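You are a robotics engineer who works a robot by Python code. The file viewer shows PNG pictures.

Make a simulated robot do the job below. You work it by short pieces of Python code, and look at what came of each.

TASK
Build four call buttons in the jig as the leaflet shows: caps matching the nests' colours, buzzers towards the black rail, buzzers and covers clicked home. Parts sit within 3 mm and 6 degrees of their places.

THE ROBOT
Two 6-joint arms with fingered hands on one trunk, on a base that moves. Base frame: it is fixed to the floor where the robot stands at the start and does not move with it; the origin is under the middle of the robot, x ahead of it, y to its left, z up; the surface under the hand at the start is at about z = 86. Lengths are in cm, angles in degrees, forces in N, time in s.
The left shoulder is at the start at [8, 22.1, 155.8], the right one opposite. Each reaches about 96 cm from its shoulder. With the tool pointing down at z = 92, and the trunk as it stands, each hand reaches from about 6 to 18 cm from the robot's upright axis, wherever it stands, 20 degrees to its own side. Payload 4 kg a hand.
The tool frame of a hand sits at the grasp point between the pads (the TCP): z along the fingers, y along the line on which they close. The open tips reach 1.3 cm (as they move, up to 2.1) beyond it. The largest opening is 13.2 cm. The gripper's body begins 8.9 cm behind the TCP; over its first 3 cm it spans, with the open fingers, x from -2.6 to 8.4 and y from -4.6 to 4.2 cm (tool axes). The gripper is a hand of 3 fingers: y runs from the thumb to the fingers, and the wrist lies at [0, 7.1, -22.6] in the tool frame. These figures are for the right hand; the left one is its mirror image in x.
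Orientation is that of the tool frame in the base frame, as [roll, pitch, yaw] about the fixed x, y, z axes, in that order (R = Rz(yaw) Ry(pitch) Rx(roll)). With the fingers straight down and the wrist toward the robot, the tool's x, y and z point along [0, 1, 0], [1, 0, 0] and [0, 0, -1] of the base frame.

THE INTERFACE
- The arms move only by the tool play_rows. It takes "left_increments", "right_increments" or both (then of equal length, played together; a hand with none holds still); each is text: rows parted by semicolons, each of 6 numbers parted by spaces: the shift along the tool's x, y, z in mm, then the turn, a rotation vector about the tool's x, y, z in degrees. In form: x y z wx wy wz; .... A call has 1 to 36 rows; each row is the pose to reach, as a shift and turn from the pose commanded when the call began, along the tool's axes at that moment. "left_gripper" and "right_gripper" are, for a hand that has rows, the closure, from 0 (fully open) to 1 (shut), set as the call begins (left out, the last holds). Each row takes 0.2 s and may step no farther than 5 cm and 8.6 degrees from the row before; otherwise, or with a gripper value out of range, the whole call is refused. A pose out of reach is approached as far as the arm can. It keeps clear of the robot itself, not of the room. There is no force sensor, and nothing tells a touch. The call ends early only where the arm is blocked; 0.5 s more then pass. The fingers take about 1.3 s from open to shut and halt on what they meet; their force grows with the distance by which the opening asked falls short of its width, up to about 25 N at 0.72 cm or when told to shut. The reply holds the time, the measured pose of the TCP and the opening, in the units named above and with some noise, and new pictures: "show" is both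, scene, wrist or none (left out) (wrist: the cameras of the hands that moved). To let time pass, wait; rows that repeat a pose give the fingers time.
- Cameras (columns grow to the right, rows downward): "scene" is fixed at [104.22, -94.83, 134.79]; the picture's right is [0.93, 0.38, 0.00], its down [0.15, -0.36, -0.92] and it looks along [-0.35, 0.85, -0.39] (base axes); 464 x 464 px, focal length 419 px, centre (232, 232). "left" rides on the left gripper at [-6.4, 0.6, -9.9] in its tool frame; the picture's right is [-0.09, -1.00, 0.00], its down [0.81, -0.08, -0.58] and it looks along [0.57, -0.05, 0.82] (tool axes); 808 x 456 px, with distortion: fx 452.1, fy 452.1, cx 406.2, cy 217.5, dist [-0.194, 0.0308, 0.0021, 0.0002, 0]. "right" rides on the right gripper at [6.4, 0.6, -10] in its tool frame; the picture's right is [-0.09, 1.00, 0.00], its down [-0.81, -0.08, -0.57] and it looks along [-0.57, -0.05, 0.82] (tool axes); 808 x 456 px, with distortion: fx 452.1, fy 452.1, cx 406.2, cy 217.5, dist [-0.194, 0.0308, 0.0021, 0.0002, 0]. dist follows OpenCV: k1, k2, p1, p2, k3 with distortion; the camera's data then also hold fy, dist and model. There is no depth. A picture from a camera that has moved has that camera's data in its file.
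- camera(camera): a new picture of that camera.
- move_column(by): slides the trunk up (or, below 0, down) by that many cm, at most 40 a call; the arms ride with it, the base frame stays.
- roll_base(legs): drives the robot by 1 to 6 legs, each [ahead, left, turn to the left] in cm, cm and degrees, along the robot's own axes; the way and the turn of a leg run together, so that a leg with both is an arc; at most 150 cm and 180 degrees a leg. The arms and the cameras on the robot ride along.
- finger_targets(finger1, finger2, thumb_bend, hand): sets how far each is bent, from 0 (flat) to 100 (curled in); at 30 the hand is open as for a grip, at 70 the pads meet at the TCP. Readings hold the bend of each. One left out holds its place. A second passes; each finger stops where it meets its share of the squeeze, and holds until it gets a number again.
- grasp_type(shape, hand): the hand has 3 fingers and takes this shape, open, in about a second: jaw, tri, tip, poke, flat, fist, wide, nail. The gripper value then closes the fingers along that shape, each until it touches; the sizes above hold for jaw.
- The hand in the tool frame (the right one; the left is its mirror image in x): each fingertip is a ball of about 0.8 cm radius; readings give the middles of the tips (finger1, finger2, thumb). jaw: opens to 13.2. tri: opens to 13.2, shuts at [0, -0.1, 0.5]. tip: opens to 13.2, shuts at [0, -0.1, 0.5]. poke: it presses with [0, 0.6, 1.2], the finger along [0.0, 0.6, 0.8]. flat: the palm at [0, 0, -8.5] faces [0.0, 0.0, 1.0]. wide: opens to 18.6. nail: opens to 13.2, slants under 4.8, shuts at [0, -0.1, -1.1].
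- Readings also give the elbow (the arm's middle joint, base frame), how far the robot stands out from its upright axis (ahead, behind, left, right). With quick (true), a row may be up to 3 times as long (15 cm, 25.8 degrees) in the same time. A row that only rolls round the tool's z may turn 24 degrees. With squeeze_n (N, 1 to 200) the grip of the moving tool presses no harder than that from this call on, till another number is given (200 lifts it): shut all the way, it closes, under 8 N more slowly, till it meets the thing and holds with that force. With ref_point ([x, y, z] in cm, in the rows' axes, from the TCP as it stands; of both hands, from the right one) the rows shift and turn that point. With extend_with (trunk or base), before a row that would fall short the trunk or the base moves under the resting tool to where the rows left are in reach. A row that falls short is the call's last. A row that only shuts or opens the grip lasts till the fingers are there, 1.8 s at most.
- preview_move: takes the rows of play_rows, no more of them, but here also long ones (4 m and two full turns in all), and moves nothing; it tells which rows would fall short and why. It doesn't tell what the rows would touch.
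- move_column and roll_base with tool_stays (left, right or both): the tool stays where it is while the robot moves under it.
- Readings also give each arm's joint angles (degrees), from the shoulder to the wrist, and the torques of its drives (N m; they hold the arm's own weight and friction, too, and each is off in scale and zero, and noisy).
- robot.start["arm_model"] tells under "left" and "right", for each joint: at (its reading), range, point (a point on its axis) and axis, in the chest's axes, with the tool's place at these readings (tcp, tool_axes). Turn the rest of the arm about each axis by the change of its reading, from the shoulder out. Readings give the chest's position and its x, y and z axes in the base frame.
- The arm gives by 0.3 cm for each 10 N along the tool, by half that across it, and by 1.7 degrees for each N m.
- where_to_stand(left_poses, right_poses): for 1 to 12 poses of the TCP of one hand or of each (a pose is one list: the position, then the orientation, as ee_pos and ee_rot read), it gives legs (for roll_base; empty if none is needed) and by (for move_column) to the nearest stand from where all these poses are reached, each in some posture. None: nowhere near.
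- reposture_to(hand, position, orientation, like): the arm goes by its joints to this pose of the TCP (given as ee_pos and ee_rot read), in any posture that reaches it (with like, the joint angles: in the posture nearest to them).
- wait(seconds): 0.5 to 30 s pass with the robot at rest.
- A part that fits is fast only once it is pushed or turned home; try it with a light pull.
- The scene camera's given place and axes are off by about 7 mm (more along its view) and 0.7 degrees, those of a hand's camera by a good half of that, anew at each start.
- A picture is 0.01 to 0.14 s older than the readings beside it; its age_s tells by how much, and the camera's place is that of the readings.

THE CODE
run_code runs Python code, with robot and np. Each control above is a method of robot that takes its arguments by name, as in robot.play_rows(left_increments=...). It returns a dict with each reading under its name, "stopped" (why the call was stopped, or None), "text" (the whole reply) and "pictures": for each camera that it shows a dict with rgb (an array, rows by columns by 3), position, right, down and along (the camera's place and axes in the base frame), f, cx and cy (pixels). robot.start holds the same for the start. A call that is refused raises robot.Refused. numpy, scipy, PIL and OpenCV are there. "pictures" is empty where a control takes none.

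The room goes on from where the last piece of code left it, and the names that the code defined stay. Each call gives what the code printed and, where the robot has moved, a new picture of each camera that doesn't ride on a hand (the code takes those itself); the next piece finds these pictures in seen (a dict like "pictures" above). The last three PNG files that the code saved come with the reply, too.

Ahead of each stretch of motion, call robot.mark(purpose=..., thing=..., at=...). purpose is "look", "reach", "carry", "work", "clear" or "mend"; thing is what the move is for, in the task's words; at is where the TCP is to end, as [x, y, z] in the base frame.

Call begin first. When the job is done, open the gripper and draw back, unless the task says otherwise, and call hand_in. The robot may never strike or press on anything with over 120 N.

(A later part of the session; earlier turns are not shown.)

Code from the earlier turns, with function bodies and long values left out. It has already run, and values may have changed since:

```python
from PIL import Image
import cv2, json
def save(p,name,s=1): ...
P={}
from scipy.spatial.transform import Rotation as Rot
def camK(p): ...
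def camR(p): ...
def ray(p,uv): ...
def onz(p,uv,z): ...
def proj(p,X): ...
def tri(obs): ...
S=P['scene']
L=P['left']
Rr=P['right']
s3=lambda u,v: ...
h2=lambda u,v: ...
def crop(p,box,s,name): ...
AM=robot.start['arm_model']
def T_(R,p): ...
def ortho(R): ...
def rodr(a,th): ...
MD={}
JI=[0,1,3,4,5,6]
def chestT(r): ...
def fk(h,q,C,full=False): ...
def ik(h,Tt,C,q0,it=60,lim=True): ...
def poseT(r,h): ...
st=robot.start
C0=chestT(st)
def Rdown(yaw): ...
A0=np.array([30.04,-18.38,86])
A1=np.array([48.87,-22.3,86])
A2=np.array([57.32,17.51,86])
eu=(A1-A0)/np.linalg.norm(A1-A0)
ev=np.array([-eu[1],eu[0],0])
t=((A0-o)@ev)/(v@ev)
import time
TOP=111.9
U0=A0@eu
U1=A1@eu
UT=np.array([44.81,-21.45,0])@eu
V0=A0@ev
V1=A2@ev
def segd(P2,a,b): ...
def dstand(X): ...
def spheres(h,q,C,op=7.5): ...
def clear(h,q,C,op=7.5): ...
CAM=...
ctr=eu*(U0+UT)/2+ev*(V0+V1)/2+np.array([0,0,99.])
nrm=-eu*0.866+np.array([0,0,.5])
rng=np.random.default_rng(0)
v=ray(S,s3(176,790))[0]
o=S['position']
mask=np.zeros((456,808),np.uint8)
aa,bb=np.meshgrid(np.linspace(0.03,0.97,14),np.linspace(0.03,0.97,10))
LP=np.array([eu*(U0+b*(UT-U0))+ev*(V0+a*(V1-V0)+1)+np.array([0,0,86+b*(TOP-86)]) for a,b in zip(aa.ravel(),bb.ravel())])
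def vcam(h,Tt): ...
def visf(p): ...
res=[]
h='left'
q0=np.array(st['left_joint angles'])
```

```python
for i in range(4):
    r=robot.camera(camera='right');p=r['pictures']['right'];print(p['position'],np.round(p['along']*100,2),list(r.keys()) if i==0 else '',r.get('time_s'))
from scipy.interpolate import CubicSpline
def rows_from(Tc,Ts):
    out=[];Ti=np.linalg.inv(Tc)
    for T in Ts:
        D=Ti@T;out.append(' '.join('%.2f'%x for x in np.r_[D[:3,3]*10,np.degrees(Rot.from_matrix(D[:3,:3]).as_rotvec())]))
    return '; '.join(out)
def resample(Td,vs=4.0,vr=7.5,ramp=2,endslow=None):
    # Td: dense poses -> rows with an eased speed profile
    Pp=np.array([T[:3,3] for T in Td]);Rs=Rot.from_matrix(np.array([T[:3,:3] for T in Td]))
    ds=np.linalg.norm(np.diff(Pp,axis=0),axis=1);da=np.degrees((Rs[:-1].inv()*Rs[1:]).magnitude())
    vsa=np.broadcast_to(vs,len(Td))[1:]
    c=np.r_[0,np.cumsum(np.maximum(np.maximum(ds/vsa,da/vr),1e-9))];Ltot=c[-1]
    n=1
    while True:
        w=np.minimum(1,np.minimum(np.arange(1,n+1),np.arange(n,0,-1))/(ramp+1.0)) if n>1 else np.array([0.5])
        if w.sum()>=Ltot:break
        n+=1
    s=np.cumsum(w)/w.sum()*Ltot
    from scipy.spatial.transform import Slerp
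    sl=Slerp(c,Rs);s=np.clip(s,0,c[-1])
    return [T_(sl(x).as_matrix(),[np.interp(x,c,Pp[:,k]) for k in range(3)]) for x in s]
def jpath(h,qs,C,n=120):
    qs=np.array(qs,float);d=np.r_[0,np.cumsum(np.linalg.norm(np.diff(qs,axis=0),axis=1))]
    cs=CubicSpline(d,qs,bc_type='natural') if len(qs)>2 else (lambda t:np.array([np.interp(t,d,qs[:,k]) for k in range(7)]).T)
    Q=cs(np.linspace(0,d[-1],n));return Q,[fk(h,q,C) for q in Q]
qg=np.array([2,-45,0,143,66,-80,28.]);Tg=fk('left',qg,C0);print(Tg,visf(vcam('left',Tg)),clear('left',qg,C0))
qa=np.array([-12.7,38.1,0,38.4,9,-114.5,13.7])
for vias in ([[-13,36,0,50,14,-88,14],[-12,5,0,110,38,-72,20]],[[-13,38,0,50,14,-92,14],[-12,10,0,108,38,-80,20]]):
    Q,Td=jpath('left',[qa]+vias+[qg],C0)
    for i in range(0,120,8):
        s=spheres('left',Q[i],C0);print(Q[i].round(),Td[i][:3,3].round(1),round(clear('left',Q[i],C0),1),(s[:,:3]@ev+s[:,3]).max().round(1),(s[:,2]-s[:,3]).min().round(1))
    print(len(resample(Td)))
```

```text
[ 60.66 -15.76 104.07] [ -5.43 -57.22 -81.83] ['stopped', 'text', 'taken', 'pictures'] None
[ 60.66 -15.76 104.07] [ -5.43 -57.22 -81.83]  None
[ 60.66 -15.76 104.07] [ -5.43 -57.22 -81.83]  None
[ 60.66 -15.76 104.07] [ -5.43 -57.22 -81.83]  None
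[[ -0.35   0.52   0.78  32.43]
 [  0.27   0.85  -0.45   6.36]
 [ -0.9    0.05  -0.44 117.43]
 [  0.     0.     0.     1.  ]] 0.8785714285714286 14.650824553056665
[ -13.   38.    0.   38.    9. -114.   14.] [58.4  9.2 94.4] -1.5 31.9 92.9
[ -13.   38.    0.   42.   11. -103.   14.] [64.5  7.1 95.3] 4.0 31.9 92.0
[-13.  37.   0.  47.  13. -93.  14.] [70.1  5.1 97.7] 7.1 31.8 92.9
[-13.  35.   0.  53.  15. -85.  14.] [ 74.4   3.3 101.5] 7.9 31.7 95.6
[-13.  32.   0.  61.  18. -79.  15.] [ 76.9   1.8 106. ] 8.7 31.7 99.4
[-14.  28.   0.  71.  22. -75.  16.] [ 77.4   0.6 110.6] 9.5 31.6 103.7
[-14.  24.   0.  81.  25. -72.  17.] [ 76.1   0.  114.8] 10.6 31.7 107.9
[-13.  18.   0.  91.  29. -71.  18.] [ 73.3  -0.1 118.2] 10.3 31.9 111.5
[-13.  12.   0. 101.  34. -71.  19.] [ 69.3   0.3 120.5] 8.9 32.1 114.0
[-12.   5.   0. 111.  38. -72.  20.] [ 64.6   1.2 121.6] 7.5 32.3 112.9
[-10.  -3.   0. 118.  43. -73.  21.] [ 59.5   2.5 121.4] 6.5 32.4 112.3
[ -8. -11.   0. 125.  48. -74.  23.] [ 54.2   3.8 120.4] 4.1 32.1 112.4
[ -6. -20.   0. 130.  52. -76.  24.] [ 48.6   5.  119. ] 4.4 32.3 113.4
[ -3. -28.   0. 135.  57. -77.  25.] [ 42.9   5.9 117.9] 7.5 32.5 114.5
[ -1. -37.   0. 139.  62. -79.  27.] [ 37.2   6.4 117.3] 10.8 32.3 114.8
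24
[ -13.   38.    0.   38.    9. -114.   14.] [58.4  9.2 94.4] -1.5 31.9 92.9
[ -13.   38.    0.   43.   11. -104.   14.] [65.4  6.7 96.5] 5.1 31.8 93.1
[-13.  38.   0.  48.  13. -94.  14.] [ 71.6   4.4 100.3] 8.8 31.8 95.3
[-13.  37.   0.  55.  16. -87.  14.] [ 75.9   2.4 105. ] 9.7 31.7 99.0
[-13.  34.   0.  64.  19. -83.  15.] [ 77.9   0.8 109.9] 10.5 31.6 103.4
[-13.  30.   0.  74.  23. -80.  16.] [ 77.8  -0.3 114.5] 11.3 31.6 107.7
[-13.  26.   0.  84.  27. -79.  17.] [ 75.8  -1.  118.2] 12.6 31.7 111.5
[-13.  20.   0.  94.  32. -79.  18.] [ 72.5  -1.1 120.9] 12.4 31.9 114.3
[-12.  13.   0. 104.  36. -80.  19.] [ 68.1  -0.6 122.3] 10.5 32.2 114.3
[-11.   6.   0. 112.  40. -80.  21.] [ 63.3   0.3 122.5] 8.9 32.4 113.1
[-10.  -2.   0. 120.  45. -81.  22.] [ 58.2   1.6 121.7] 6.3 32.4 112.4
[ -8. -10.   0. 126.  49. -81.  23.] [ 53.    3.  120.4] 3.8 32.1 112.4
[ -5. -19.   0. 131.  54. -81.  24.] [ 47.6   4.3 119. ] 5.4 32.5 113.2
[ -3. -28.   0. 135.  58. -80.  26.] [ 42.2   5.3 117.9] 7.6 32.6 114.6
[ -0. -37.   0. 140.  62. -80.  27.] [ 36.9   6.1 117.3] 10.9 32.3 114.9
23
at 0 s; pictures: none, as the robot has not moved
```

```python
LOG=[]
CMD={h:T_(Rdown(90),st[h+'_ee_pos']) for h in['left','right']}
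last=st
def status(r,hs=('left','right')):
    print('t',r['time_s'],'stopped',r['stopped'],'base',r['robot x, y, heading'],'chest',r['chest position'])
    for h in hs:
        D=np.linalg.inv(CMD[h])@poseT(r,h)
        print(h,r[h+'_ee_pos'],r[h+'_ee_rot'],'w',r[h+'_width'],'q',r[h+'_joint angles'],'err',np.array(r[h+'_ee_pos'])-CMD[h][:3,3],np.degrees(Rot.from_matrix(D[:3,:3]).as_rotvec()))
def play(left=None,right=None,lg=None,rg=None,show='wrist',quiet=False,**kw):
    global last
    a=dict(kw);n=max(len(left or []),len(right or []))
    for h,Ts,g in(('left',left,lg),('right',right,rg)):
        if Ts:
            Ts=list(Ts)+[Ts[-1]]*(n-len(Ts));a[h+'_increments']=rows_from(CMD[h],Ts)
            if g is not None:a[h+'_gripper']=float(g)
    if show:a['show']=show
    r=getattr(robot,'play_rows')(**a)
    for h,Ts in(('left',left),('right',right)):
        if Ts:CMD[h]=Ts[-1].copy()
    last=r;LOG.append((r,{h:CMD[h].copy() for h in CMD}))
    if not quiet or r['stopped']:status(r,[h for h,Ts in(('left',left),('right',right)) if Ts])
    if r['stopped']:print(r['text'])
    return r
qg=np.array([2,-44,0,143,66,-80,28.])
Q,Td=jpath('left',[qa,[-13,37,0,50,14,-93,14],[-12,14,0,104,34,-78,19],[-7,-13,0,134,50,-73,23],qg],C0)
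print([round(clear('left',q,C0),1) for q in Q[::6]],Q[:,3].max())
off=CMD['left']@np.linalg.inv(Td[0])
Td=[T_(T[:3,:3],T[:3,3]+(CMD['left'][:3,3]-Td[0][:3,3])) for T in Td]
rowsL=resample(Td);print(len(rowsL))
pv=robot.preview_move(left_increments=rows_from(CMD['left'],rowsL));print(pv['text'])
```

```text
[np.float64(-1.5), np.float64(2.8), np.float64(7.5), np.float64(8.5), np.float64(9.2), np.float64(9.9), np.float64(10.6), np.float64(11.4), np.float64(12.4), np.float64(12.1), np.float64(11.7), np.float64(11.6), np.float64(11.9), np.float64(12.5), np.float64(12.4), np.float64(11.8), np.float64(10.5), np.float64(10.1), np.float64(11.4), np.float64(12.0)] 143.0
24
every row is in reach
left fingertips at the last pose, as now bent (base frame): [[37.6, 12.2, 119.1], [36.8, 12.8, 117.0], [29.3, -0.1, 117.2]]
at 0 s; pictures: scene
```

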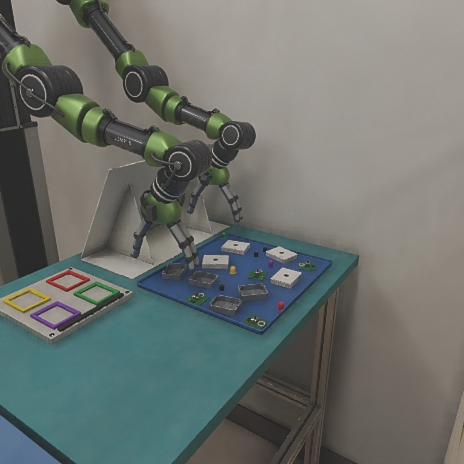

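```python
robot.mark(purpose='look',thing='leaflet',at=[float(x) for x in rowsL[-1][:3,3]])
r=play(left=rowsL)
pl=r['pictures']['left'];save(pl,'left.png',2)
PICS=[('left',pl,r,CMD['left'].copy())]
print(r['text'])
```

```text
t 6.0 stopped None base [-0.32, -0.1, -0.1] chest [0.19, -0.11, 155.76]
left [32.76, 6.58, 117.76] [171.8, 64.5, 141.1] w 13.2 q [3.7, -44.9, 0.0, 143.3, 66.7, -81.2, 26.7] err [-0.34  0.17  0.03] [ 0.01 -0.09 -0.14]
time_s: 6.0
left_ee_pos: [32.76, 6.58, 117.76]
left_ee_rot: [171.8, 64.5, 141.1]
left_width: 13.2
left_shape: jaw
left_bend: [30.0, 30.0, 30.0]
left_fingertips: [[-1.12, 7.39, 0.56], [1.23, 7.39, 0.49], [0.0, -7.52, 0.34]]
left_joint angles: [3.7, -44.9, 0.0, 143.3, 66.7, -81.2, 26.7]
left_joint torques: [2.13, -4.75, 1.39, 7.39, 1.04, 0.28, -0.18]
left_elbow: [-15.5, 20.39, 126.3]
right_ee_pos: [60.05, -22.07, 94.32]
right_ee_rot: [-179.9, 0.0, 90.0]
right_width: 13.18
right_shape: jaw
right_bend: [30.0, 30.0, 30.0]
right_fingertips: [[1.17, 7.41, 0.46], [-1.19, 7.36, 0.54], [-0.01, -7.53, 0.39]]
right_joint angles: [0.0, 39.5, 0.0, 35.8, 0.0, -115.3, 0.0]
right_joint torques: [0.85, 25.69, 0.6, 4.55, -0.14, -0.17, -0.18]
right_elbow: [34.85, -22.04, 129.2]
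left joints allow a turn about the tool's z of: [20.0, -70.0]
trunk travel left (down, up): [-81.1, 2.9]
robot x, y, heading: [-0.32, -0.1, -0.1]
stands out: [72.6, 29.0, 29.7, 29.3]
chest position: [0.19, -0.11, 155.76]
chest axes: [[1.0, 0.0, -0.0016], [0.0, 1.0, 0.0001], [0.0016, -0.0001, 1.0]]
at 6 s; pictures: scene, left.png
```

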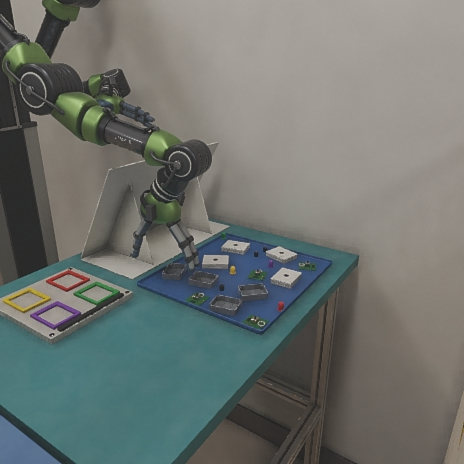

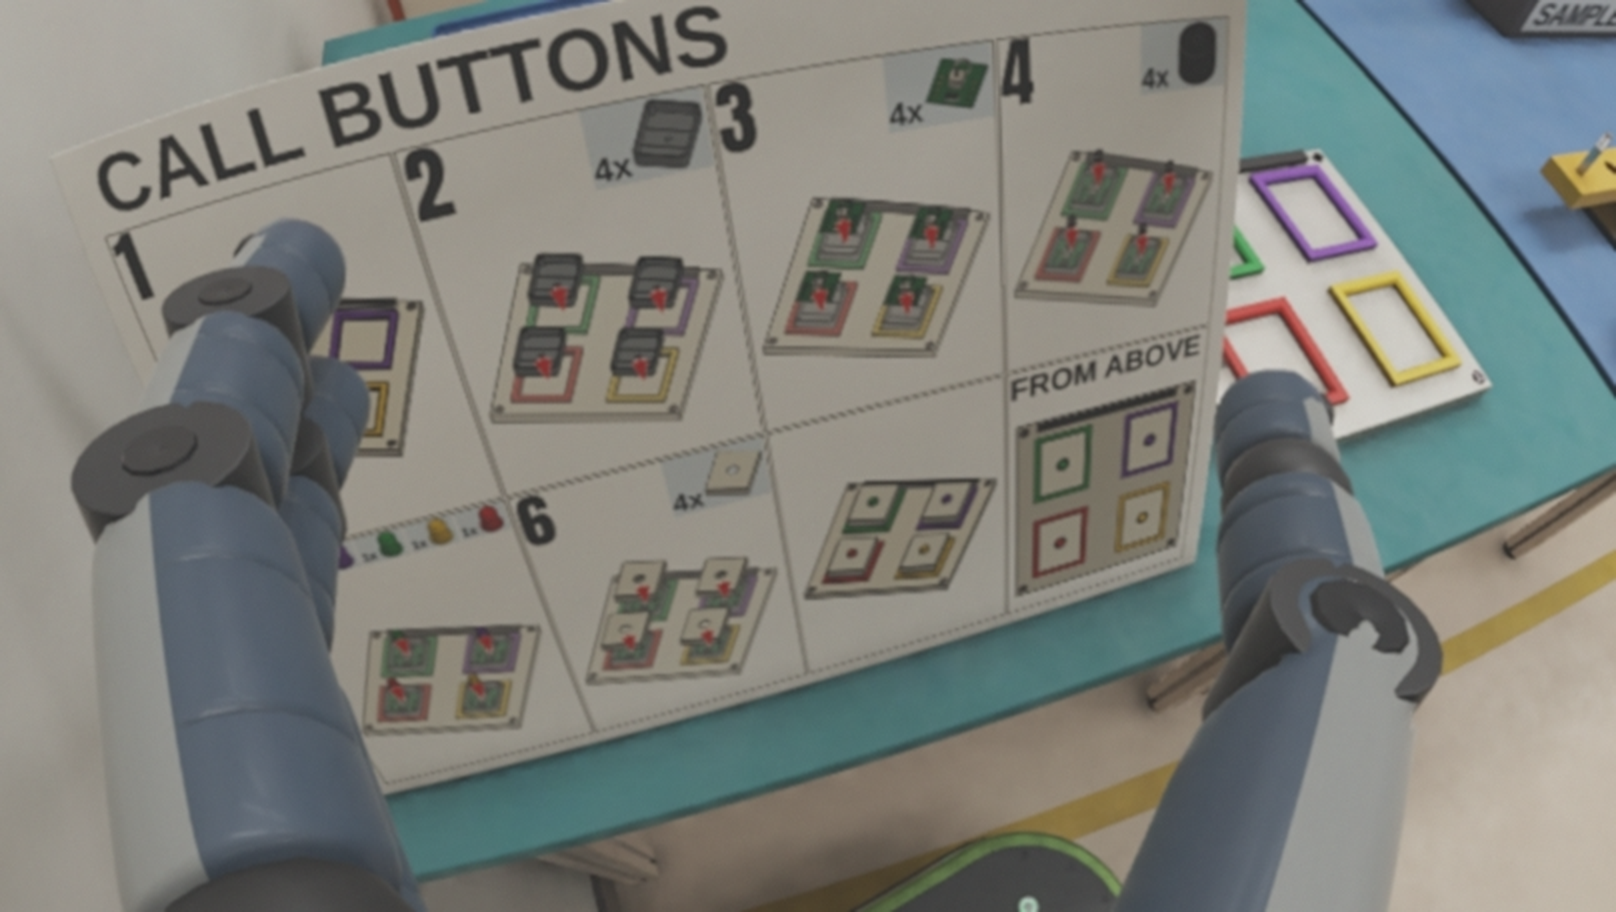

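```python
def avgpic(h,n=4):
    ps=[robot.camera(camera=h)['pictures'][h] for i in range(n)]
    p=dict(ps[-1]);p['rgb']=np.mean([x['rgb'].astype(np.float32) for x in ps],0);p['sd']=np.std([x['rgb'].astype(np.float32) for x in ps],0).mean();return p
pl2=avgpic('left',6);print(pl2['sd'],pl2['position'])
def rect_plane(p,o,ex,ey,w,h,ppc,interp=cv2.INTER_CUBIC):
    xs,ys=np.meshgrid((np.arange(int(w*ppc))+.5)/ppc,(np.arange(int(h*ppc))+.5)/ppc)
    X=np.array(o)+xs[...,None]*np.array(ex)+ys[...,None]*np.array(ey)
    uv=proj(p,X.reshape(-1,3)).astype(np.float32).reshape(*xs.shape,2)
    return np.clip(cv2.remap(np.asarray(p['rgb'],np.float32),uv[...,0],uv[...,1],interp),0,255).astype(np.uint8)
ez=np.array([0,0,1.])
up=(eu*(UT-U0)+ez*(TOP-86));up/=np.linalg.norm(up)
o=eu*U0+ev*33+ez*86+up*32
im=rect_plane(pl2,o,-ev,-up,46,34,36);im=np.clip((im.astype(float)-30)*1.6,0,255).astype(np.uint8);Image.fromarray(im).save('a.png')
im=rect_plane(pl2,o-ev*22-up*4,-ev,-up,24,16,70);im=np.clip((im.astype(float)-30)*1.6,0,255).astype(np.uint8);Image.fromarray(im).save('b.png')
sc=avgpic('scene',6);S1=sc
for n,a,b in [('top left',s3(654,428),h2(50,157)),('bottom right',s3(245,776),h2(1196,562))]:
    print(n,tri([(S1,a),(pl2,b)]))
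print('bottom edge',[ (X@eu,X@ev) for X in onz(pl2,[h2(1196,562),h2(385,795)],86)])
print('table edge',[ (X@eu,X@ev) for X in onz(pl2,[h2(1400,562),h2(420,878)],86)])
print('base front',onz(pl2,h2(1030,833),25),onz(pl2,h2(1030,833),15),'leg',onz(pl2,h2(650,875),0),onz(pl2,h2(1155,705),0),onz(pl2,h2(1512,553),0))
```

```text
4.3353925 [ 27.46   9.76 127.88]
top left (array([ 53.01,  19.89, 112.23]), [array([ 1.5, -3. ]), array([11.8, 10.9])])
bottom right (array([ 30.93, -17.68,  85.66]), [array([4.7, 0.7]), array([11.1,  2.8])])
bottom edge [(np.float64(34.487171480784184), np.float64(-9.763261800318277)), (np.float64(34.901507780589704), np.float64(31.576647821057605))]
table edge [(np.float64(30.478490864632164), np.float64(-21.626975553036782)), (np.float64(30.837416845379924), np.float64(30.52304878800583))]
base front [ 22.35 -17.53  25.  ] [ 21.85 -20.18  15.  ] leg [41.41 23.16  0.  ] [ 26.22 -50.45   0.  ] [   9.47 -126.58    0.  ]
at 6 s; pictures: a.png, b.png
```

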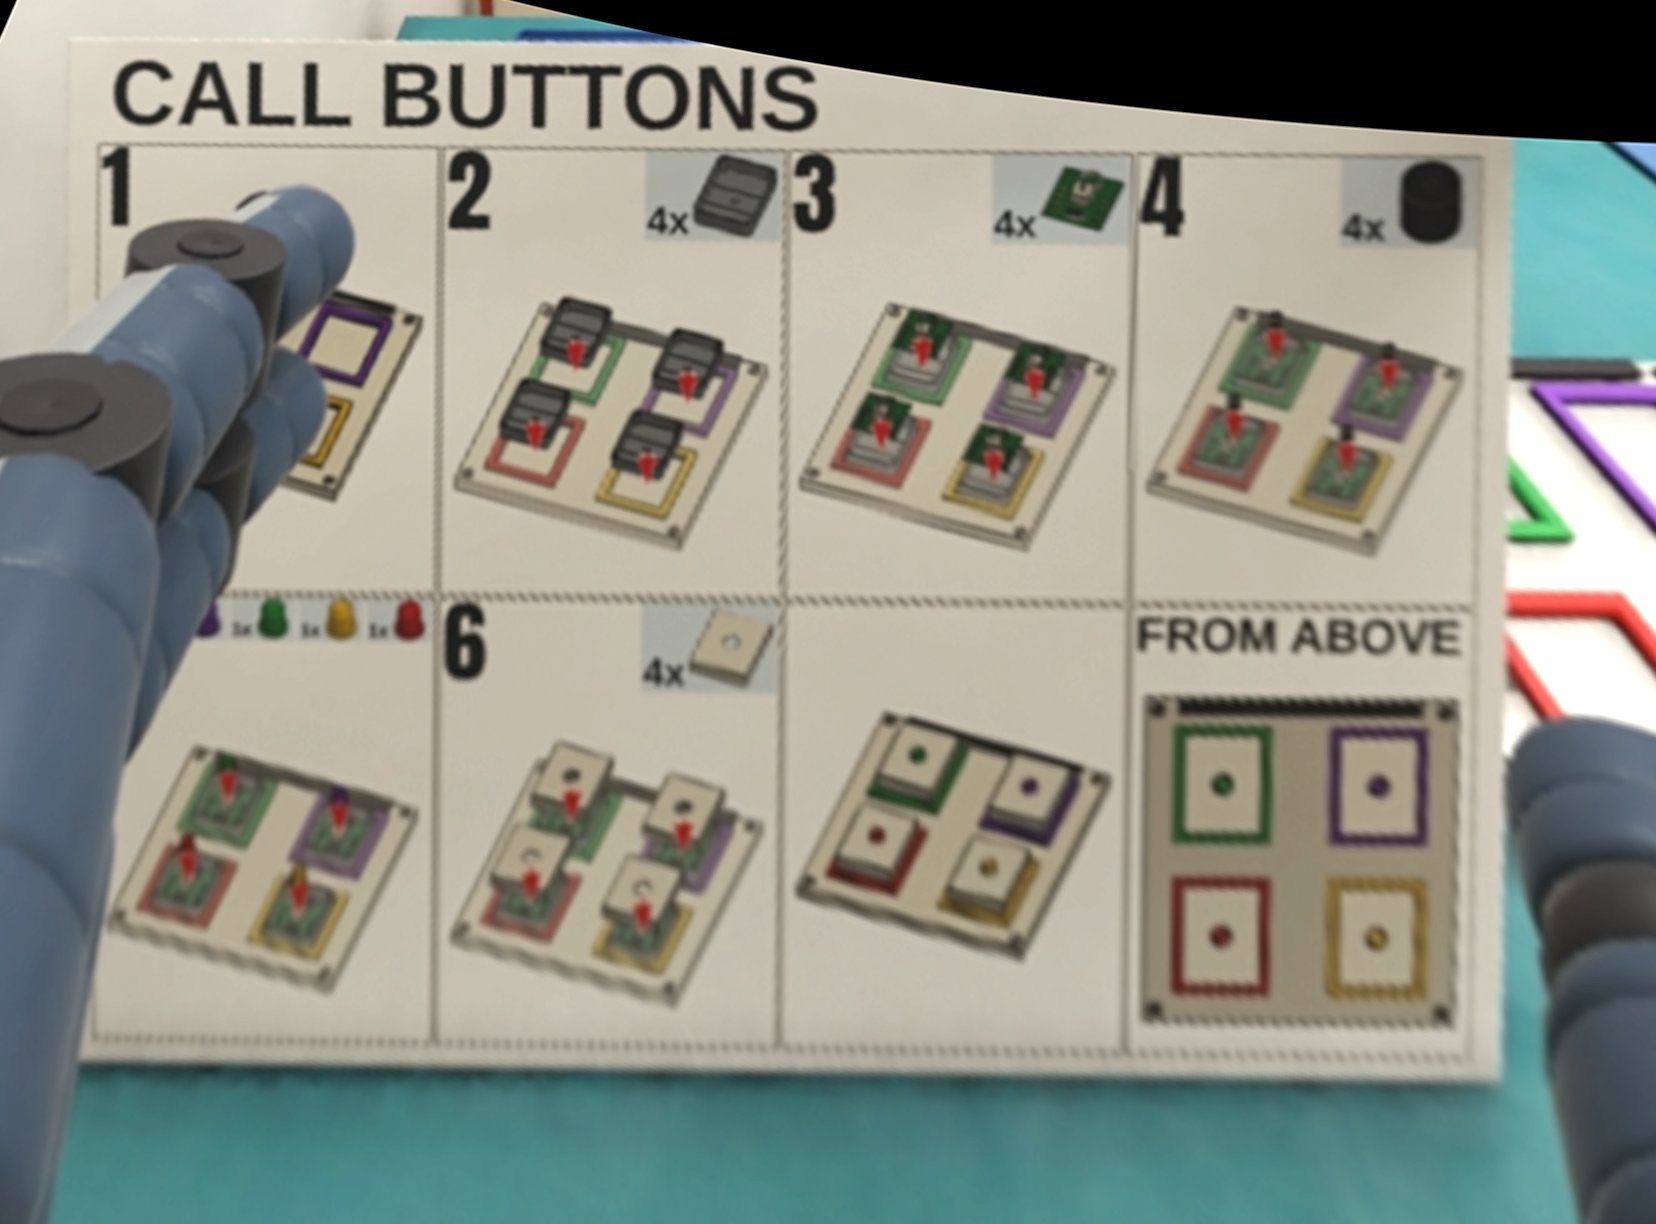

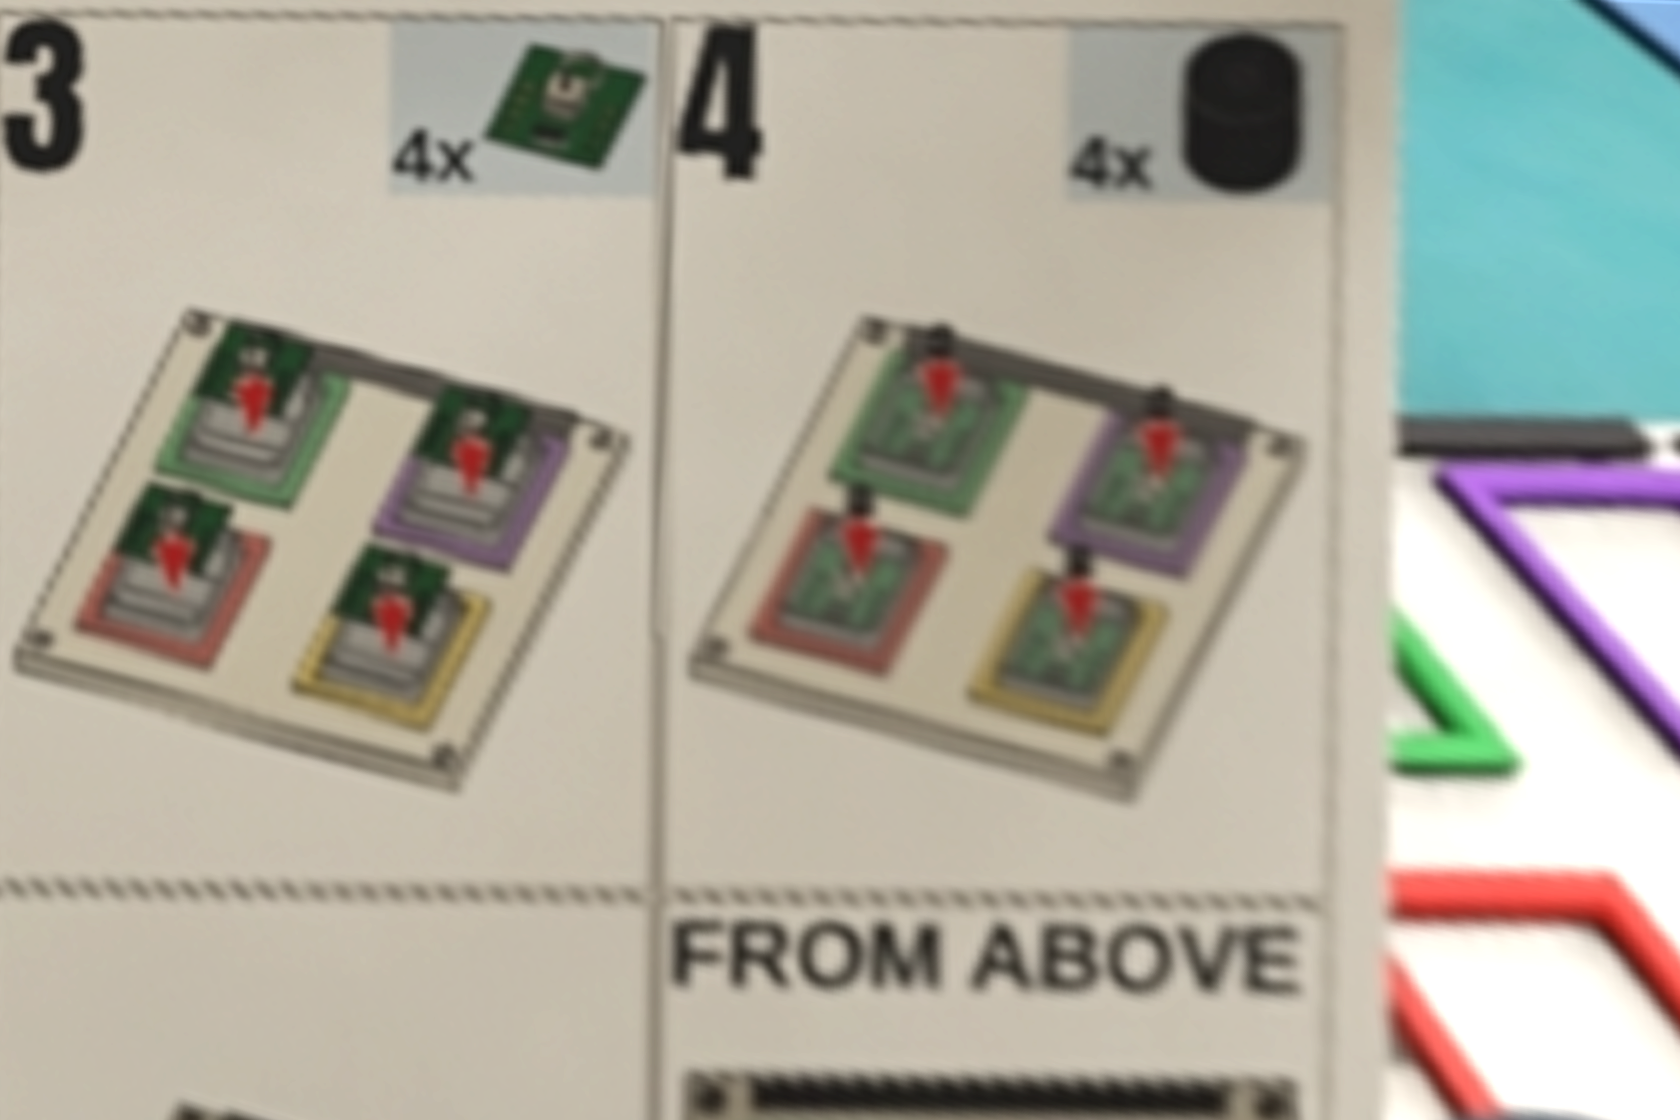

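```python
from PIL import ImageDraw
def top(p,x0,x1,y0,y1,z,ppc,name=None,grid=1,gain=1.0,marks=None):
    # image: right = +x, up = +y
    im=rect_plane(p,[x0,y1,z],[1,0,0],[0,-1,0],x1-x0,y1-y0,ppc)
    im=Image.fromarray(np.clip(im*gain,0,255).astype(np.uint8));d=ImageDraw.Draw(im)
    if grid:
        for x in np.arange(np.ceil(x0/grid)*grid,x1,grid):
            d.line([((x-x0)*ppc,0),((x-x0)*ppc,8)],fill=(255,255,0));d.text(((x-x0)*ppc+2,8),'%g'%x,fill=(255,255,0))
            for y in np.arange(np.ceil(y0/grid)*grid,y1,grid): 
                a,b=(x-x0)*ppc,(y1-y)*ppc;d.ellipse([a-1,b-1,a+1,b+1],fill=(255,255,0))
        for y in np.arange(np.ceil(y0/grid)*grid,y1,grid): d.text((2,(y1-y)*ppc-5),'%g'%y,fill=(255,255,0))
    if name:im.save(name)
    return im
pr0=avgpic('right',6);PICS.append(('right',pr0,last,CMD['right'].copy()))
top(S1,50,94,-34,14,88.3,28,'a.png',2,1.5)
top(pr0,62,80,-28,-15,86.5,80,'b.png',1,1.2)
crop(pr0,(530,50,808,220),6,'c.png')
```

```text
at 6 s; pictures: a.png, b.png, c.png
```

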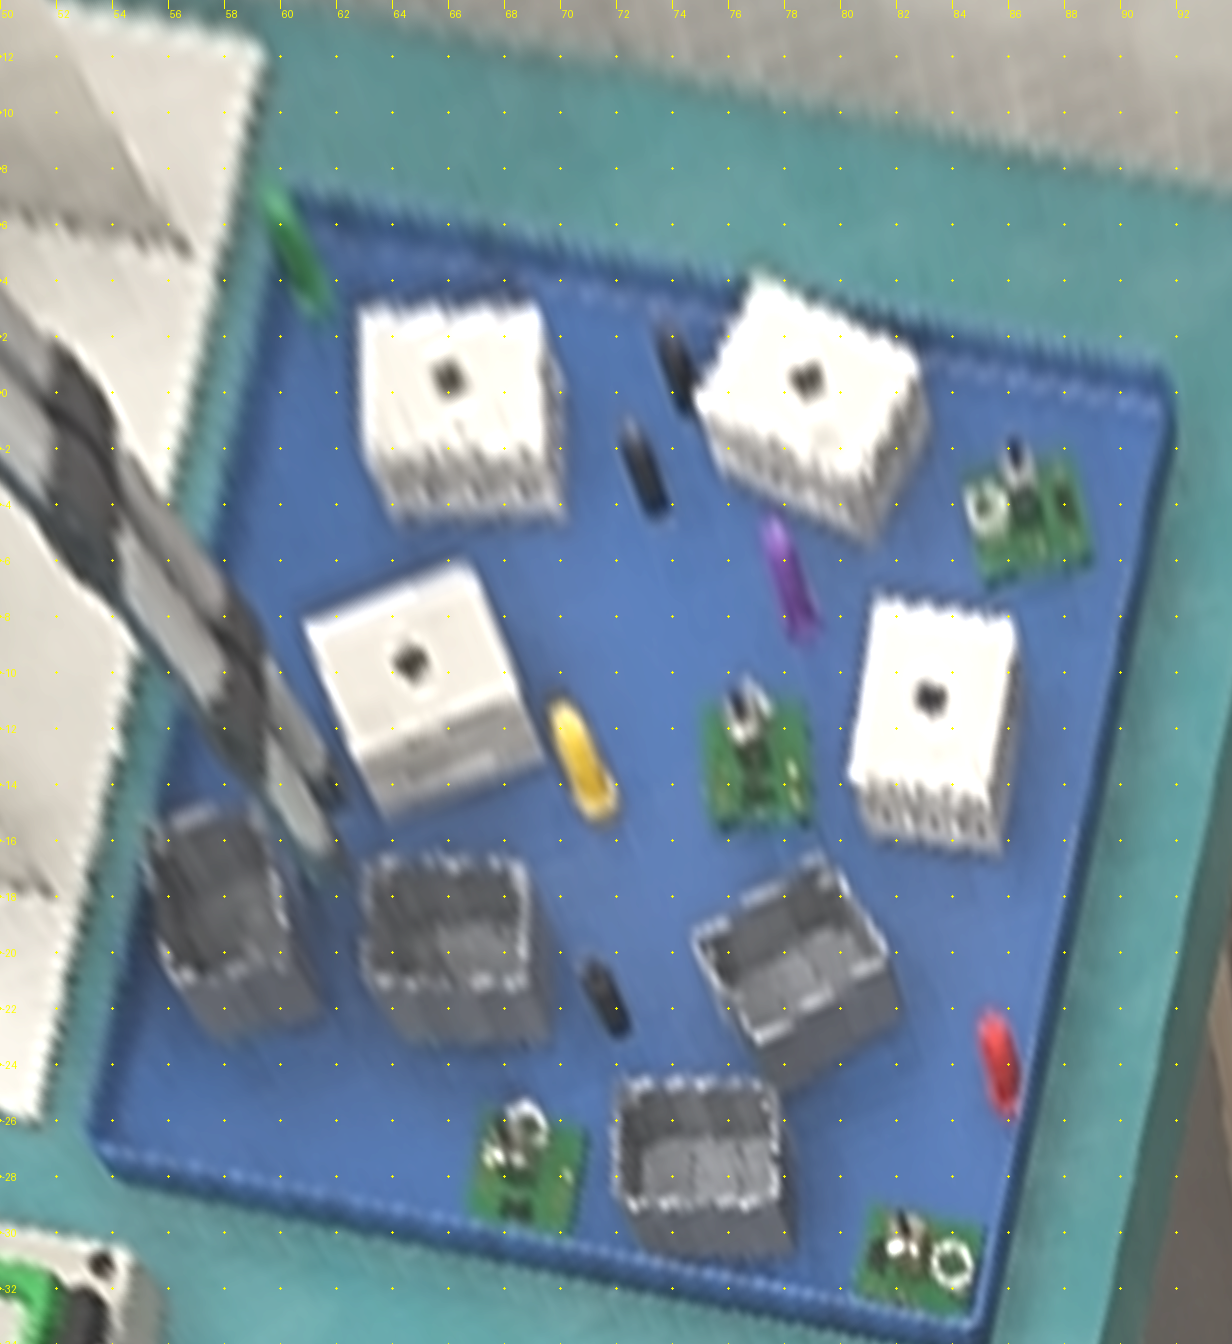

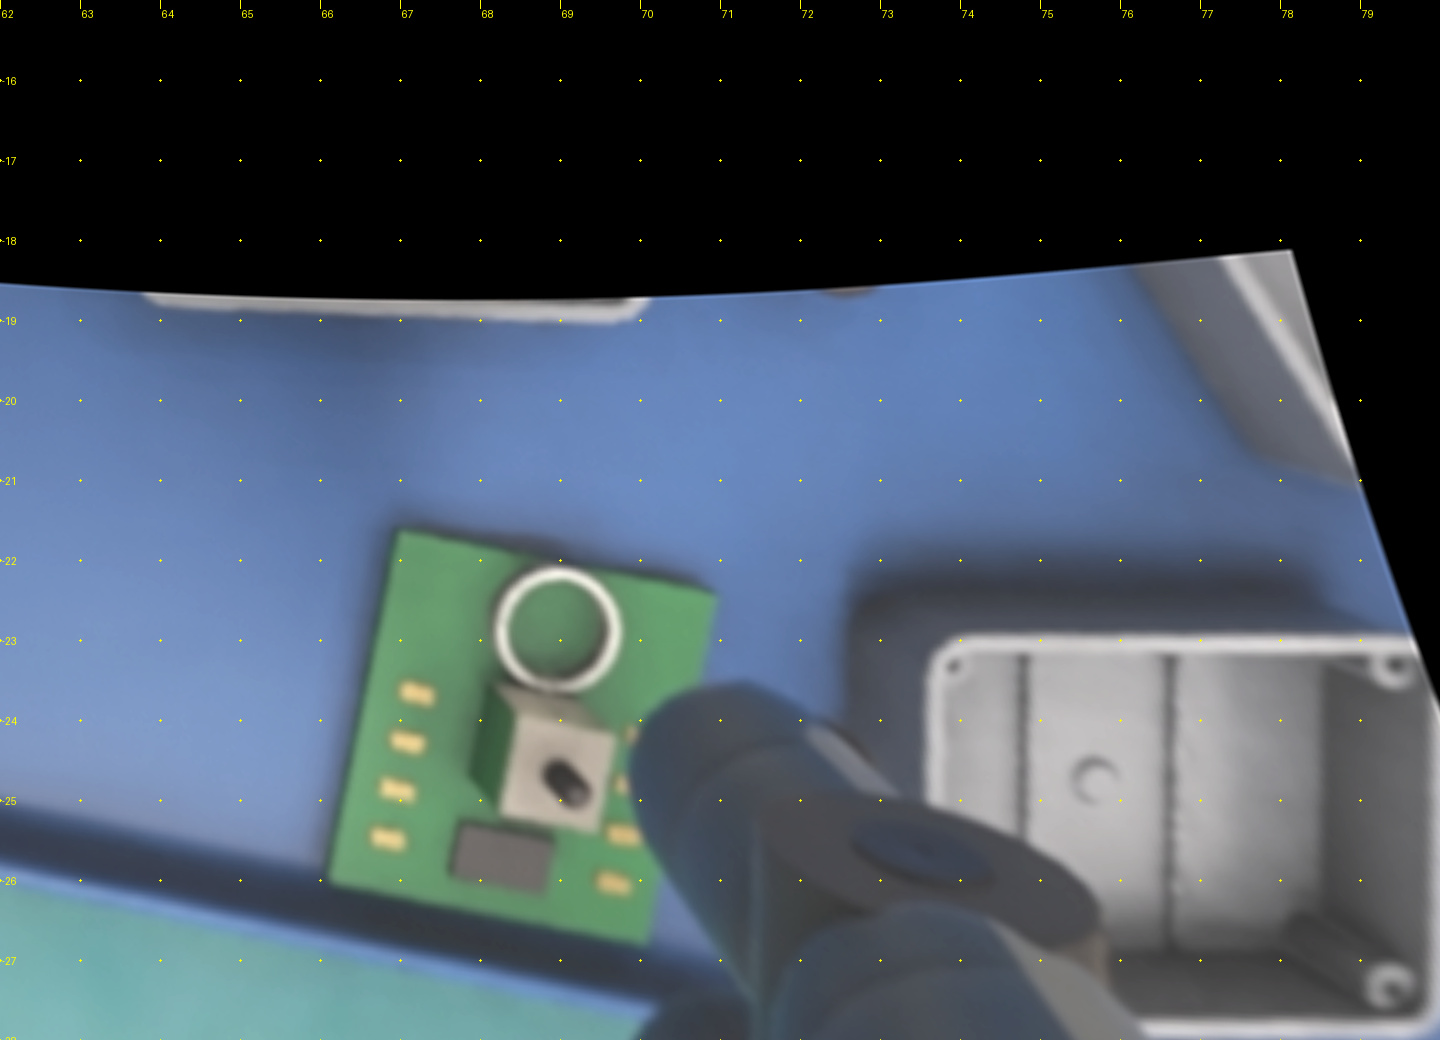

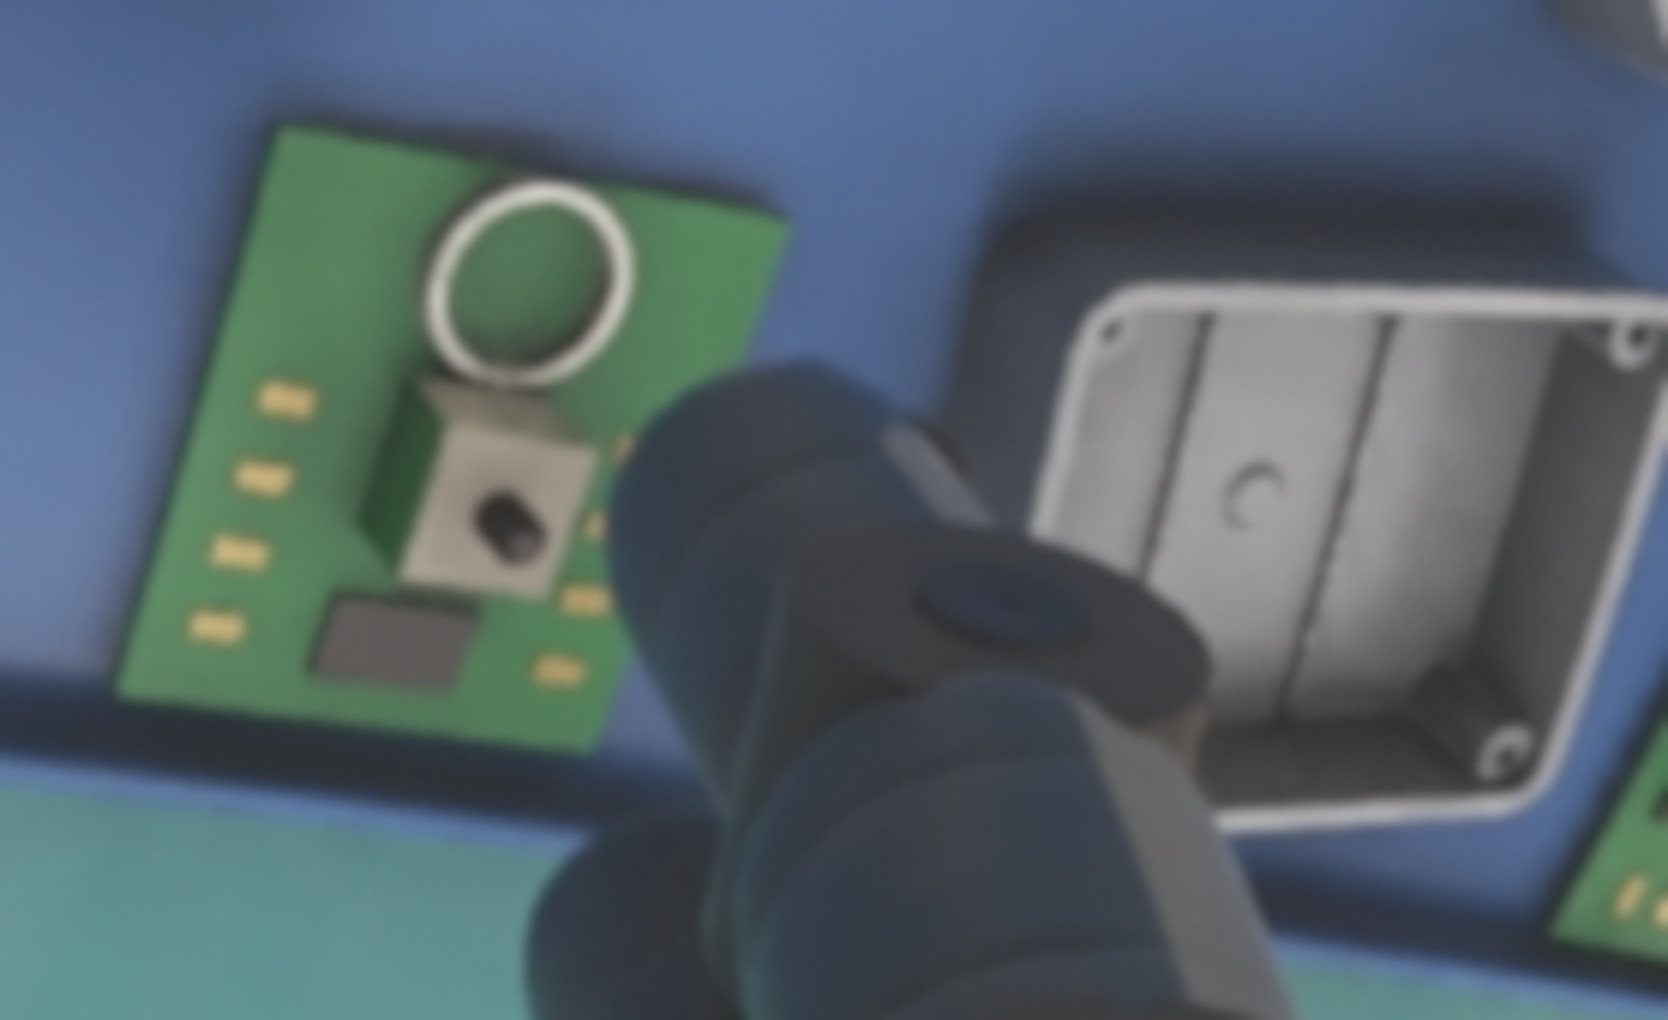

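```python
np.set_printoptions(precision=3,suppress=True,linewidth=170)
for h,p,r_ in [('right',P['right'],st),('right',pr0,last),('left',P['left'],st),('left',pl2,last)]:
    Tc=np.linalg.inv(poseT(r_,h))@T_(camR(p),p['position']);print(h,p['position'],r_[h+'_ee_pos'],Tc[:3,3],np.degrees(Rot.from_matrix(CAM[h][:3,:3].T@ortho(Tc[:3,:3])).as_rotvec()))
    print('   fk',fk(h,r_[h+'_joint angles'],chestT(r_))[:3,3])
a=cv2.cvtColor(P['right']['rgb'].astype(np.float32),cv2.COLOR_RGB2GRAY)[20:170,200:620];b=cv2.cvtColor(pr0['rgb'].astype(np.float32),cv2.COLOR_RGB2GRAY)[20:170,200:620]
W=np.eye(2,3,dtype=np.float32);print(cv2.findTransformECC(a,b,W,cv2.MOTION_TRANSLATION))
np.set_printoptions(precision=2)
```

```text
right [ 60.66 -15.76 104.07] [60.1, -22.22, 94.32] [ 6.46   0.543 -9.751] [-0.12  -0.116 -0.085]
   fk [ 59.786 -22.016  94.622]
right [ 60.61 -15.85 104.3 ] [60.05, -22.07, 94.32] [ 6.22   0.543 -9.981] [-0.168 -0.217 -0.059]
   fk [ 59.59  -22.154  94.461]
left [ 59.06   2.81 104.28] [58.42, 9.23, 94.31] [-6.403  0.623 -9.982] [0.15  0.106 0.038]
   fk [58.037  9.292 94.547]
left [ 27.46   9.76 127.88] [32.76, 6.58, 117.76] [-6.499  0.565 -9.903] [ 0.098  0.216 -0.001]
   fk [ 32.348   6.52  117.833]
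(0.9834090176923689, array([[ 1.   ,  0.   ,  1.576],
       [ 0.   ,  1.   , -0.37 ]], dtype=float32))
at 6 s; pictures: none, as the robot has not moved
```

```python
U0,UT,U1,V0,V1,TOP=33.8,48.6,53.0,-10.8,31,112.3
def Rpsi(psi): return Rdown(psi+90)
def chest(x,y,hd,dz): 
    R=rodr([0,0,1],np.radians(hd));return T_(R,np.array([x,y,155.9+dz])+R@np.array([0.6,0,0]))
def ik_an(h,Tt,C):
    # analytic position + wrist, elbow-down, J6<0
    m=MD[h];wl=np.linalg.inv(m['T'])@np.r_[m['pt'][5],1];W=(np.linalg.inv(C)@Tt@wl)[:3]
    d=W-m['pt'][1];az=np.degrees(np.arctan2(d[1],d[0]));r=np.hypot(d[0],d[1]);D=np.hypot(r,d[2])
    l1=np.linalg.norm(m['pt'][3]-m['pt'][1]);l2=np.linalg.norm(m['pt'][5]-m['pt'][3])
    if D>l1+l2-0.02 or D<15:return None
    sl=np.degrees(np.arctan2(-d[2],r));a1=np.degrees(np.arccos((l1*l1+D*D-l2*l2)/(2*l1*D)));a2=np.degrees(np.arccos((l2*l2+D*D-l1*l1)/(2*l2*D)))
    e1=m['pt'][3]-m['pt'][1];e2=m['pt'][5]-m['pt'][3]
    s1=np.degrees(np.arctan2(-e1[2],np.hypot(*e1[:2])));s2=np.degrees(np.arctan2(-e2[2],np.hypot(*e2[:2])));az0=np.degrees(np.arctan2(e1[1],e1[0]))
    q=m['at'].copy();q[0]+=(az-az0)*np.sign(m['ax'][0][2]);q[1]+=s1-(sl+a1);q[3]+=(a1+a2)-(s1-s2)
    T,pts,axs,_=fk(h,q,C,True);a7=Tt[:3,:3]@m['T'][:3,:3].T@m['ax'][6]
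    sg=1 if h=='right' else -1;f=axs[4]*sg
    q[5]=-np.degrees(np.arccos(np.clip(f@a7*sg,-1,1)))
    def ang(a,b,ax):
        a=a-ax*(a@ax);b=b-ax*(b@ax);return np.degrees(np.arctan2(np.cross(a,b)@ax,a@b))
    q[4]+=ang(axs[6],a7,axs[4]);T,pts,axs,_=fk(h,q,C,True)
    q[6]+=ang(T[:3,0],Tt[:3,0],axs[6]);q=(q+180)%360-180
    return q
def margin(h,q):
    r=MD[h]['rng'];mg=np.minimum(q-r[:,0],r[:,1]-q);mg[2]=99;mg[3]=min((q[3]-2)/3,147-q[3]);return mg.min()
q=ik_an('right',poseT(st,'right'),C0);print(q,fk('right',q,C0)[:3,3])
Tt=T_(Rpsi(-102),[47,-32,89]);q=ik_an('right',Tt,chest(20,-8,0,0));print(q,fk('right',q,chest(20,-8,0,0))-Tt)
def feas(xy,psi,C,z=88.3,up=5,op=3.5):
    out=99
    for zz in(z,z+up):
        q=ik_an('right',T_(Rpsi(psi),[xy[0],xy[1],zz]),C)
        if q is None:return -99
        out=min(out,margin('right',q)-2)
        if out<0:return out
        out=min(out,clear('right',q,C,op)-2)
    return out
NEST0={'red':(37.3,-29.3),'yellow':(35.2,-39.1),'green':(47.2,-31.3),'purple':(45.1,-41.1)}
anyp=list(range(-150,180,30))
PK={'B1':((58.3,-15.7),[15,195]),'B2':((66.4,-16.7),[88,-92]),'B3':((75.2,-24.5),[90,-90]),'B4':((78.7,-17.6),[123,-57]),
'P1':((68.5,-24.2),[-11,169]),'P2':((82.5,-26.5),[-102,78]),'P3':((76.5,-8),[3,183]),'P4':((86.5,1.5),[105,-75]),
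'C1':((66.5,3),[92,-88]),'C2':((65.2,-7.3),[111,-69]),'C3':((79.3,2.7),[60,-120]),'C4':((83.7,-8.6),[-7,173]),
'Z1':((71.5,-17.5),anyp),'Z2':((73,2),anyp),'Z3':((74.3,5.6),anyp),'red':((85.6,-19.8),anyp),'yel':((70.4,-8.7),anyp),'pur':((78,-2),anyp),'grn':((60.8,10.3),anyp)}
t0=time.time()
for bx,by,hd in [(22,-10,0),(18,-10,0),(14,-10,0),(22,-10,-12),(20,-8,12),(16,-8,12)]:
  for dz in (2,-5,-12):
    C=chest(bx,by,hd,dz)
    s=' '.join(k+':'+''.join('+' if feas(v[0],p_,C)>0 else '-' for p_ in v[1]) if len(v[1])==2 else k+':%d'%sum(feas(v[0],p_,C)>0 for p_ in v[1]) for k,v in PK.items())
    n=' '.join(k[0]+':'+''.join('+' if feas(v,p_,C,89.5)>0 else '-' for p_ in(-102,78,-12,168)) for k,v in NEST0.items())
    print((bx,by,hd,dz),s,'|',n)
print(time.time()-t0)
```

```text
[   0.19   40.85    0.     32.92   -0.13 -113.87   -0.2 ] [ 60.1  -22.21  94.32]
[ 26.93 -27.04   0.   107.63  38.36 -92.32  72.67] [[-0.   -0.    0.    0.02]
 [-0.    0.   -0.    0.06]
 [ 0.    0.    0.   -0.  ]
 [ 0.    0.    0.    0.  ]]
(22, -10, 0, 2) B1:-- B2:-+ B3:++ B4:++ P1:-+ P2:+- P3:-- P4:-- C1:-- C2:-- C3:-+ C4:-+ Z1:6 Z2:4 Z3:3 red:3 yel:3 pur:3 grn:0 | r:+--+ y:-+-- g:+--+ p:++-+
(22, -10, 0, -5) B1:-- B2:-+ B3:-+ B4:-+ P1:-+ P2:++ P3:-- P4:-- C1:-- C2:-- C3:-- C4:-- Z1:4 Z2:2 Z3:2 red:5 yel:0 pur:2 grn:0 | r:+--+ y:-+-- g:+--+ p:-+-+
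(22, -10, 0, -12) B1:-- B2:-+ B3:-+ B4:-- P1:-+ P2:+- P3:-- P4:-- C1:-- C2:-- C3:-- C4:-- Z1:3 Z2:0 Z3:0 red:2 yel:0 pur:0 grn:0 | r:---- y:---- g:+--- p:-+-+
(18, -10, 0, 2) B1:-- B2:-+ B3:++ B4:+- P1:-+ P2:-- P3:-+ P4:-- C1:-- C2:-- C3:-- C4:-- Z1:7 Z2:3 Z3:1 red:1 yel:4 pur:1 grn:1 | r:+--+ y:-+-+ g:+--+ p:++-+
(18, -10, 0, -5) B1:-- B2:-+ B3:-+ B4:-+ P1:-+ P2:++ P3:-- P4:-- C1:-- C2:-- C3:-+ C4:-+ Z1:3 Z2:2 Z3:1 red:5 yel:0 pur:1 grn:0 | r:+--+ y:-+-+ g:+--+ p:-+-+
(18, -10, 0, -12) B1:-- B2:-+ B3:-+ B4:-- P1:-+ P2:+- P3:-- P4:-- C1:-- C2:-- C3:-- C4:-- Z1:2 Z2:0 Z3:0 red:3 yel:0 pur:2 grn:0 | r:---- y:---- g:+--+ p:-+-+
(14, -10, 0, 2) B1:-- B2:-+ B3:-+ B4:-- P1:-+ P2:-- P3:-+ P4:-- C1:-+ C2:-- C3:-- C4:-- Z1:5 Z2:0 Z3:0 red:0 yel:2 pur:0 grn:0 | r:+--+ y:++-+ g:+--+ p:++-+
(14, -10, 0, -5) B1:-- B2:-+ B3:++ B4:-- P1:-+ P2:+- P3:-- P4:-- C1:-- C2:-- C3:-- C4:-+ Z1:3 Z2:1 Z3:1 red:2 yel:1 pur:1 grn:0 | r:+--+ y:-+-+ g:+--+ p:-+-+
(14, -10, 0, -12) B1:-- B2:-+ B3:-+ B4:-- P1:-+ P2:++ P3:-- P4:-- C1:-- C2:-- C3:-- C4:-- Z1:2 Z2:0 Z3:0 red:1 yel:0 pur:1 grn:0 | r:+--- y:-+-- g:+--+ p:-+-+
(22, -10, -12, 2) B1:-- B2:-+ B3:++ B4:+- P1:-+ P2:-- P3:-+ P4:-- C1:-+ C2:-- C3:-- C4:-- Z1:7 Z2:2 Z3:0 red:0 yel:3 pur:0 grn:1 | r:+--+ y:++-+ g:+--+ p:++-+
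(22, -10, -12, -5) B1:-- B2:-+ B3:-+ B4:-+ P1:-+ P2:+- P3:-- P4:-- C1:-- C2:-- C3:-+ C4:-+ Z1:4 Z2:1 Z3:1 red:3 yel:0 pur:2 grn:0 | r:+--+ y:-+-+ g:+--+ p:-+-+
(22, -10, -12, -12) B1:-- B2:-+ B3:-+ B4:-- P1:-+ P2:+- P3:-- P4:-- C1:-- C2:-- C3:-- C4:-- Z1:2 Z2:0 Z3:0 red:2 yel:0 pur:0 grn:0 | r:+--- y:-+-- g:+--+ p:-+-+
(20, -8, 12, 2) B1:-- B2:-- B3:++ B4:++ P1:-- P2:++ P3:-- P4:-- C1:+- C2:-- C3:-+ C4:-+ Z1:2 Z2:4 Z3:4 red:5 yel:2 pur:5 grn:0 | r:+--- y:-+-- g:+--- p:-+-+
(20, -8, 12, -5) B1:-- B2:-- B3:-- B4:-- P1:-- P2:-- P3:-- P4:-- C1:-- C2:-- C3:-- C4:-- Z1:0 Z2:0 Z3:2 red:4 yel:0 pur:2 grn:0 | r:---- y:-+-- g:+--- p:-+-+
(20, -8, 12, -12) B1:-- B2:-- B3:-- B4:-- P1:-- P2:-- P3:-- P4:++ C1:-- C2:-- C3:-- C4:-- Z1:0 Z2:0 Z3:0 red:0 yel:0 pur:0 grn:0 | r:---- y:---- g:---- p:-+-+
(16, -8, 12, 2) B1:-- B2:-- B3:++ B4:++ P1:-- P2:+- P3:-- P4:-- C1:+- C2:-- C3:-+ C4:-+ Z1:2 Z2:4 Z3:3 red:3 yel:3 pur:3 grn:0 | r:+--+ y:-+-+ g:+--- p:-+-+
(16, -8, 12, -5) B1:-- B2:-- B3:-- B4:-- P1:-- P2:++ P3:-- P4:-- C1:-- C2:-- C3:-- C4:-- Z1:0 Z2:2 Z3:2 red:2 yel:0 pur:2 grn:0 | r:+--+ y:-+-+ g:+--- p:-+-+
(16, -8, 12, -12) B1:-- B2:-- B3:-- B4:-- P1:-- P2:-- P3:-- P4:-+ C1:-- C2:-- C3:-- C4:-- Z1:0 Z2:0 Z3:0 red:1 yel:0 pur:0 grn:0 | r:---- y:---- g:---- p:-+-+
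5.195044755935669
at 6 s; pictures: none, as the robot has not moved
```

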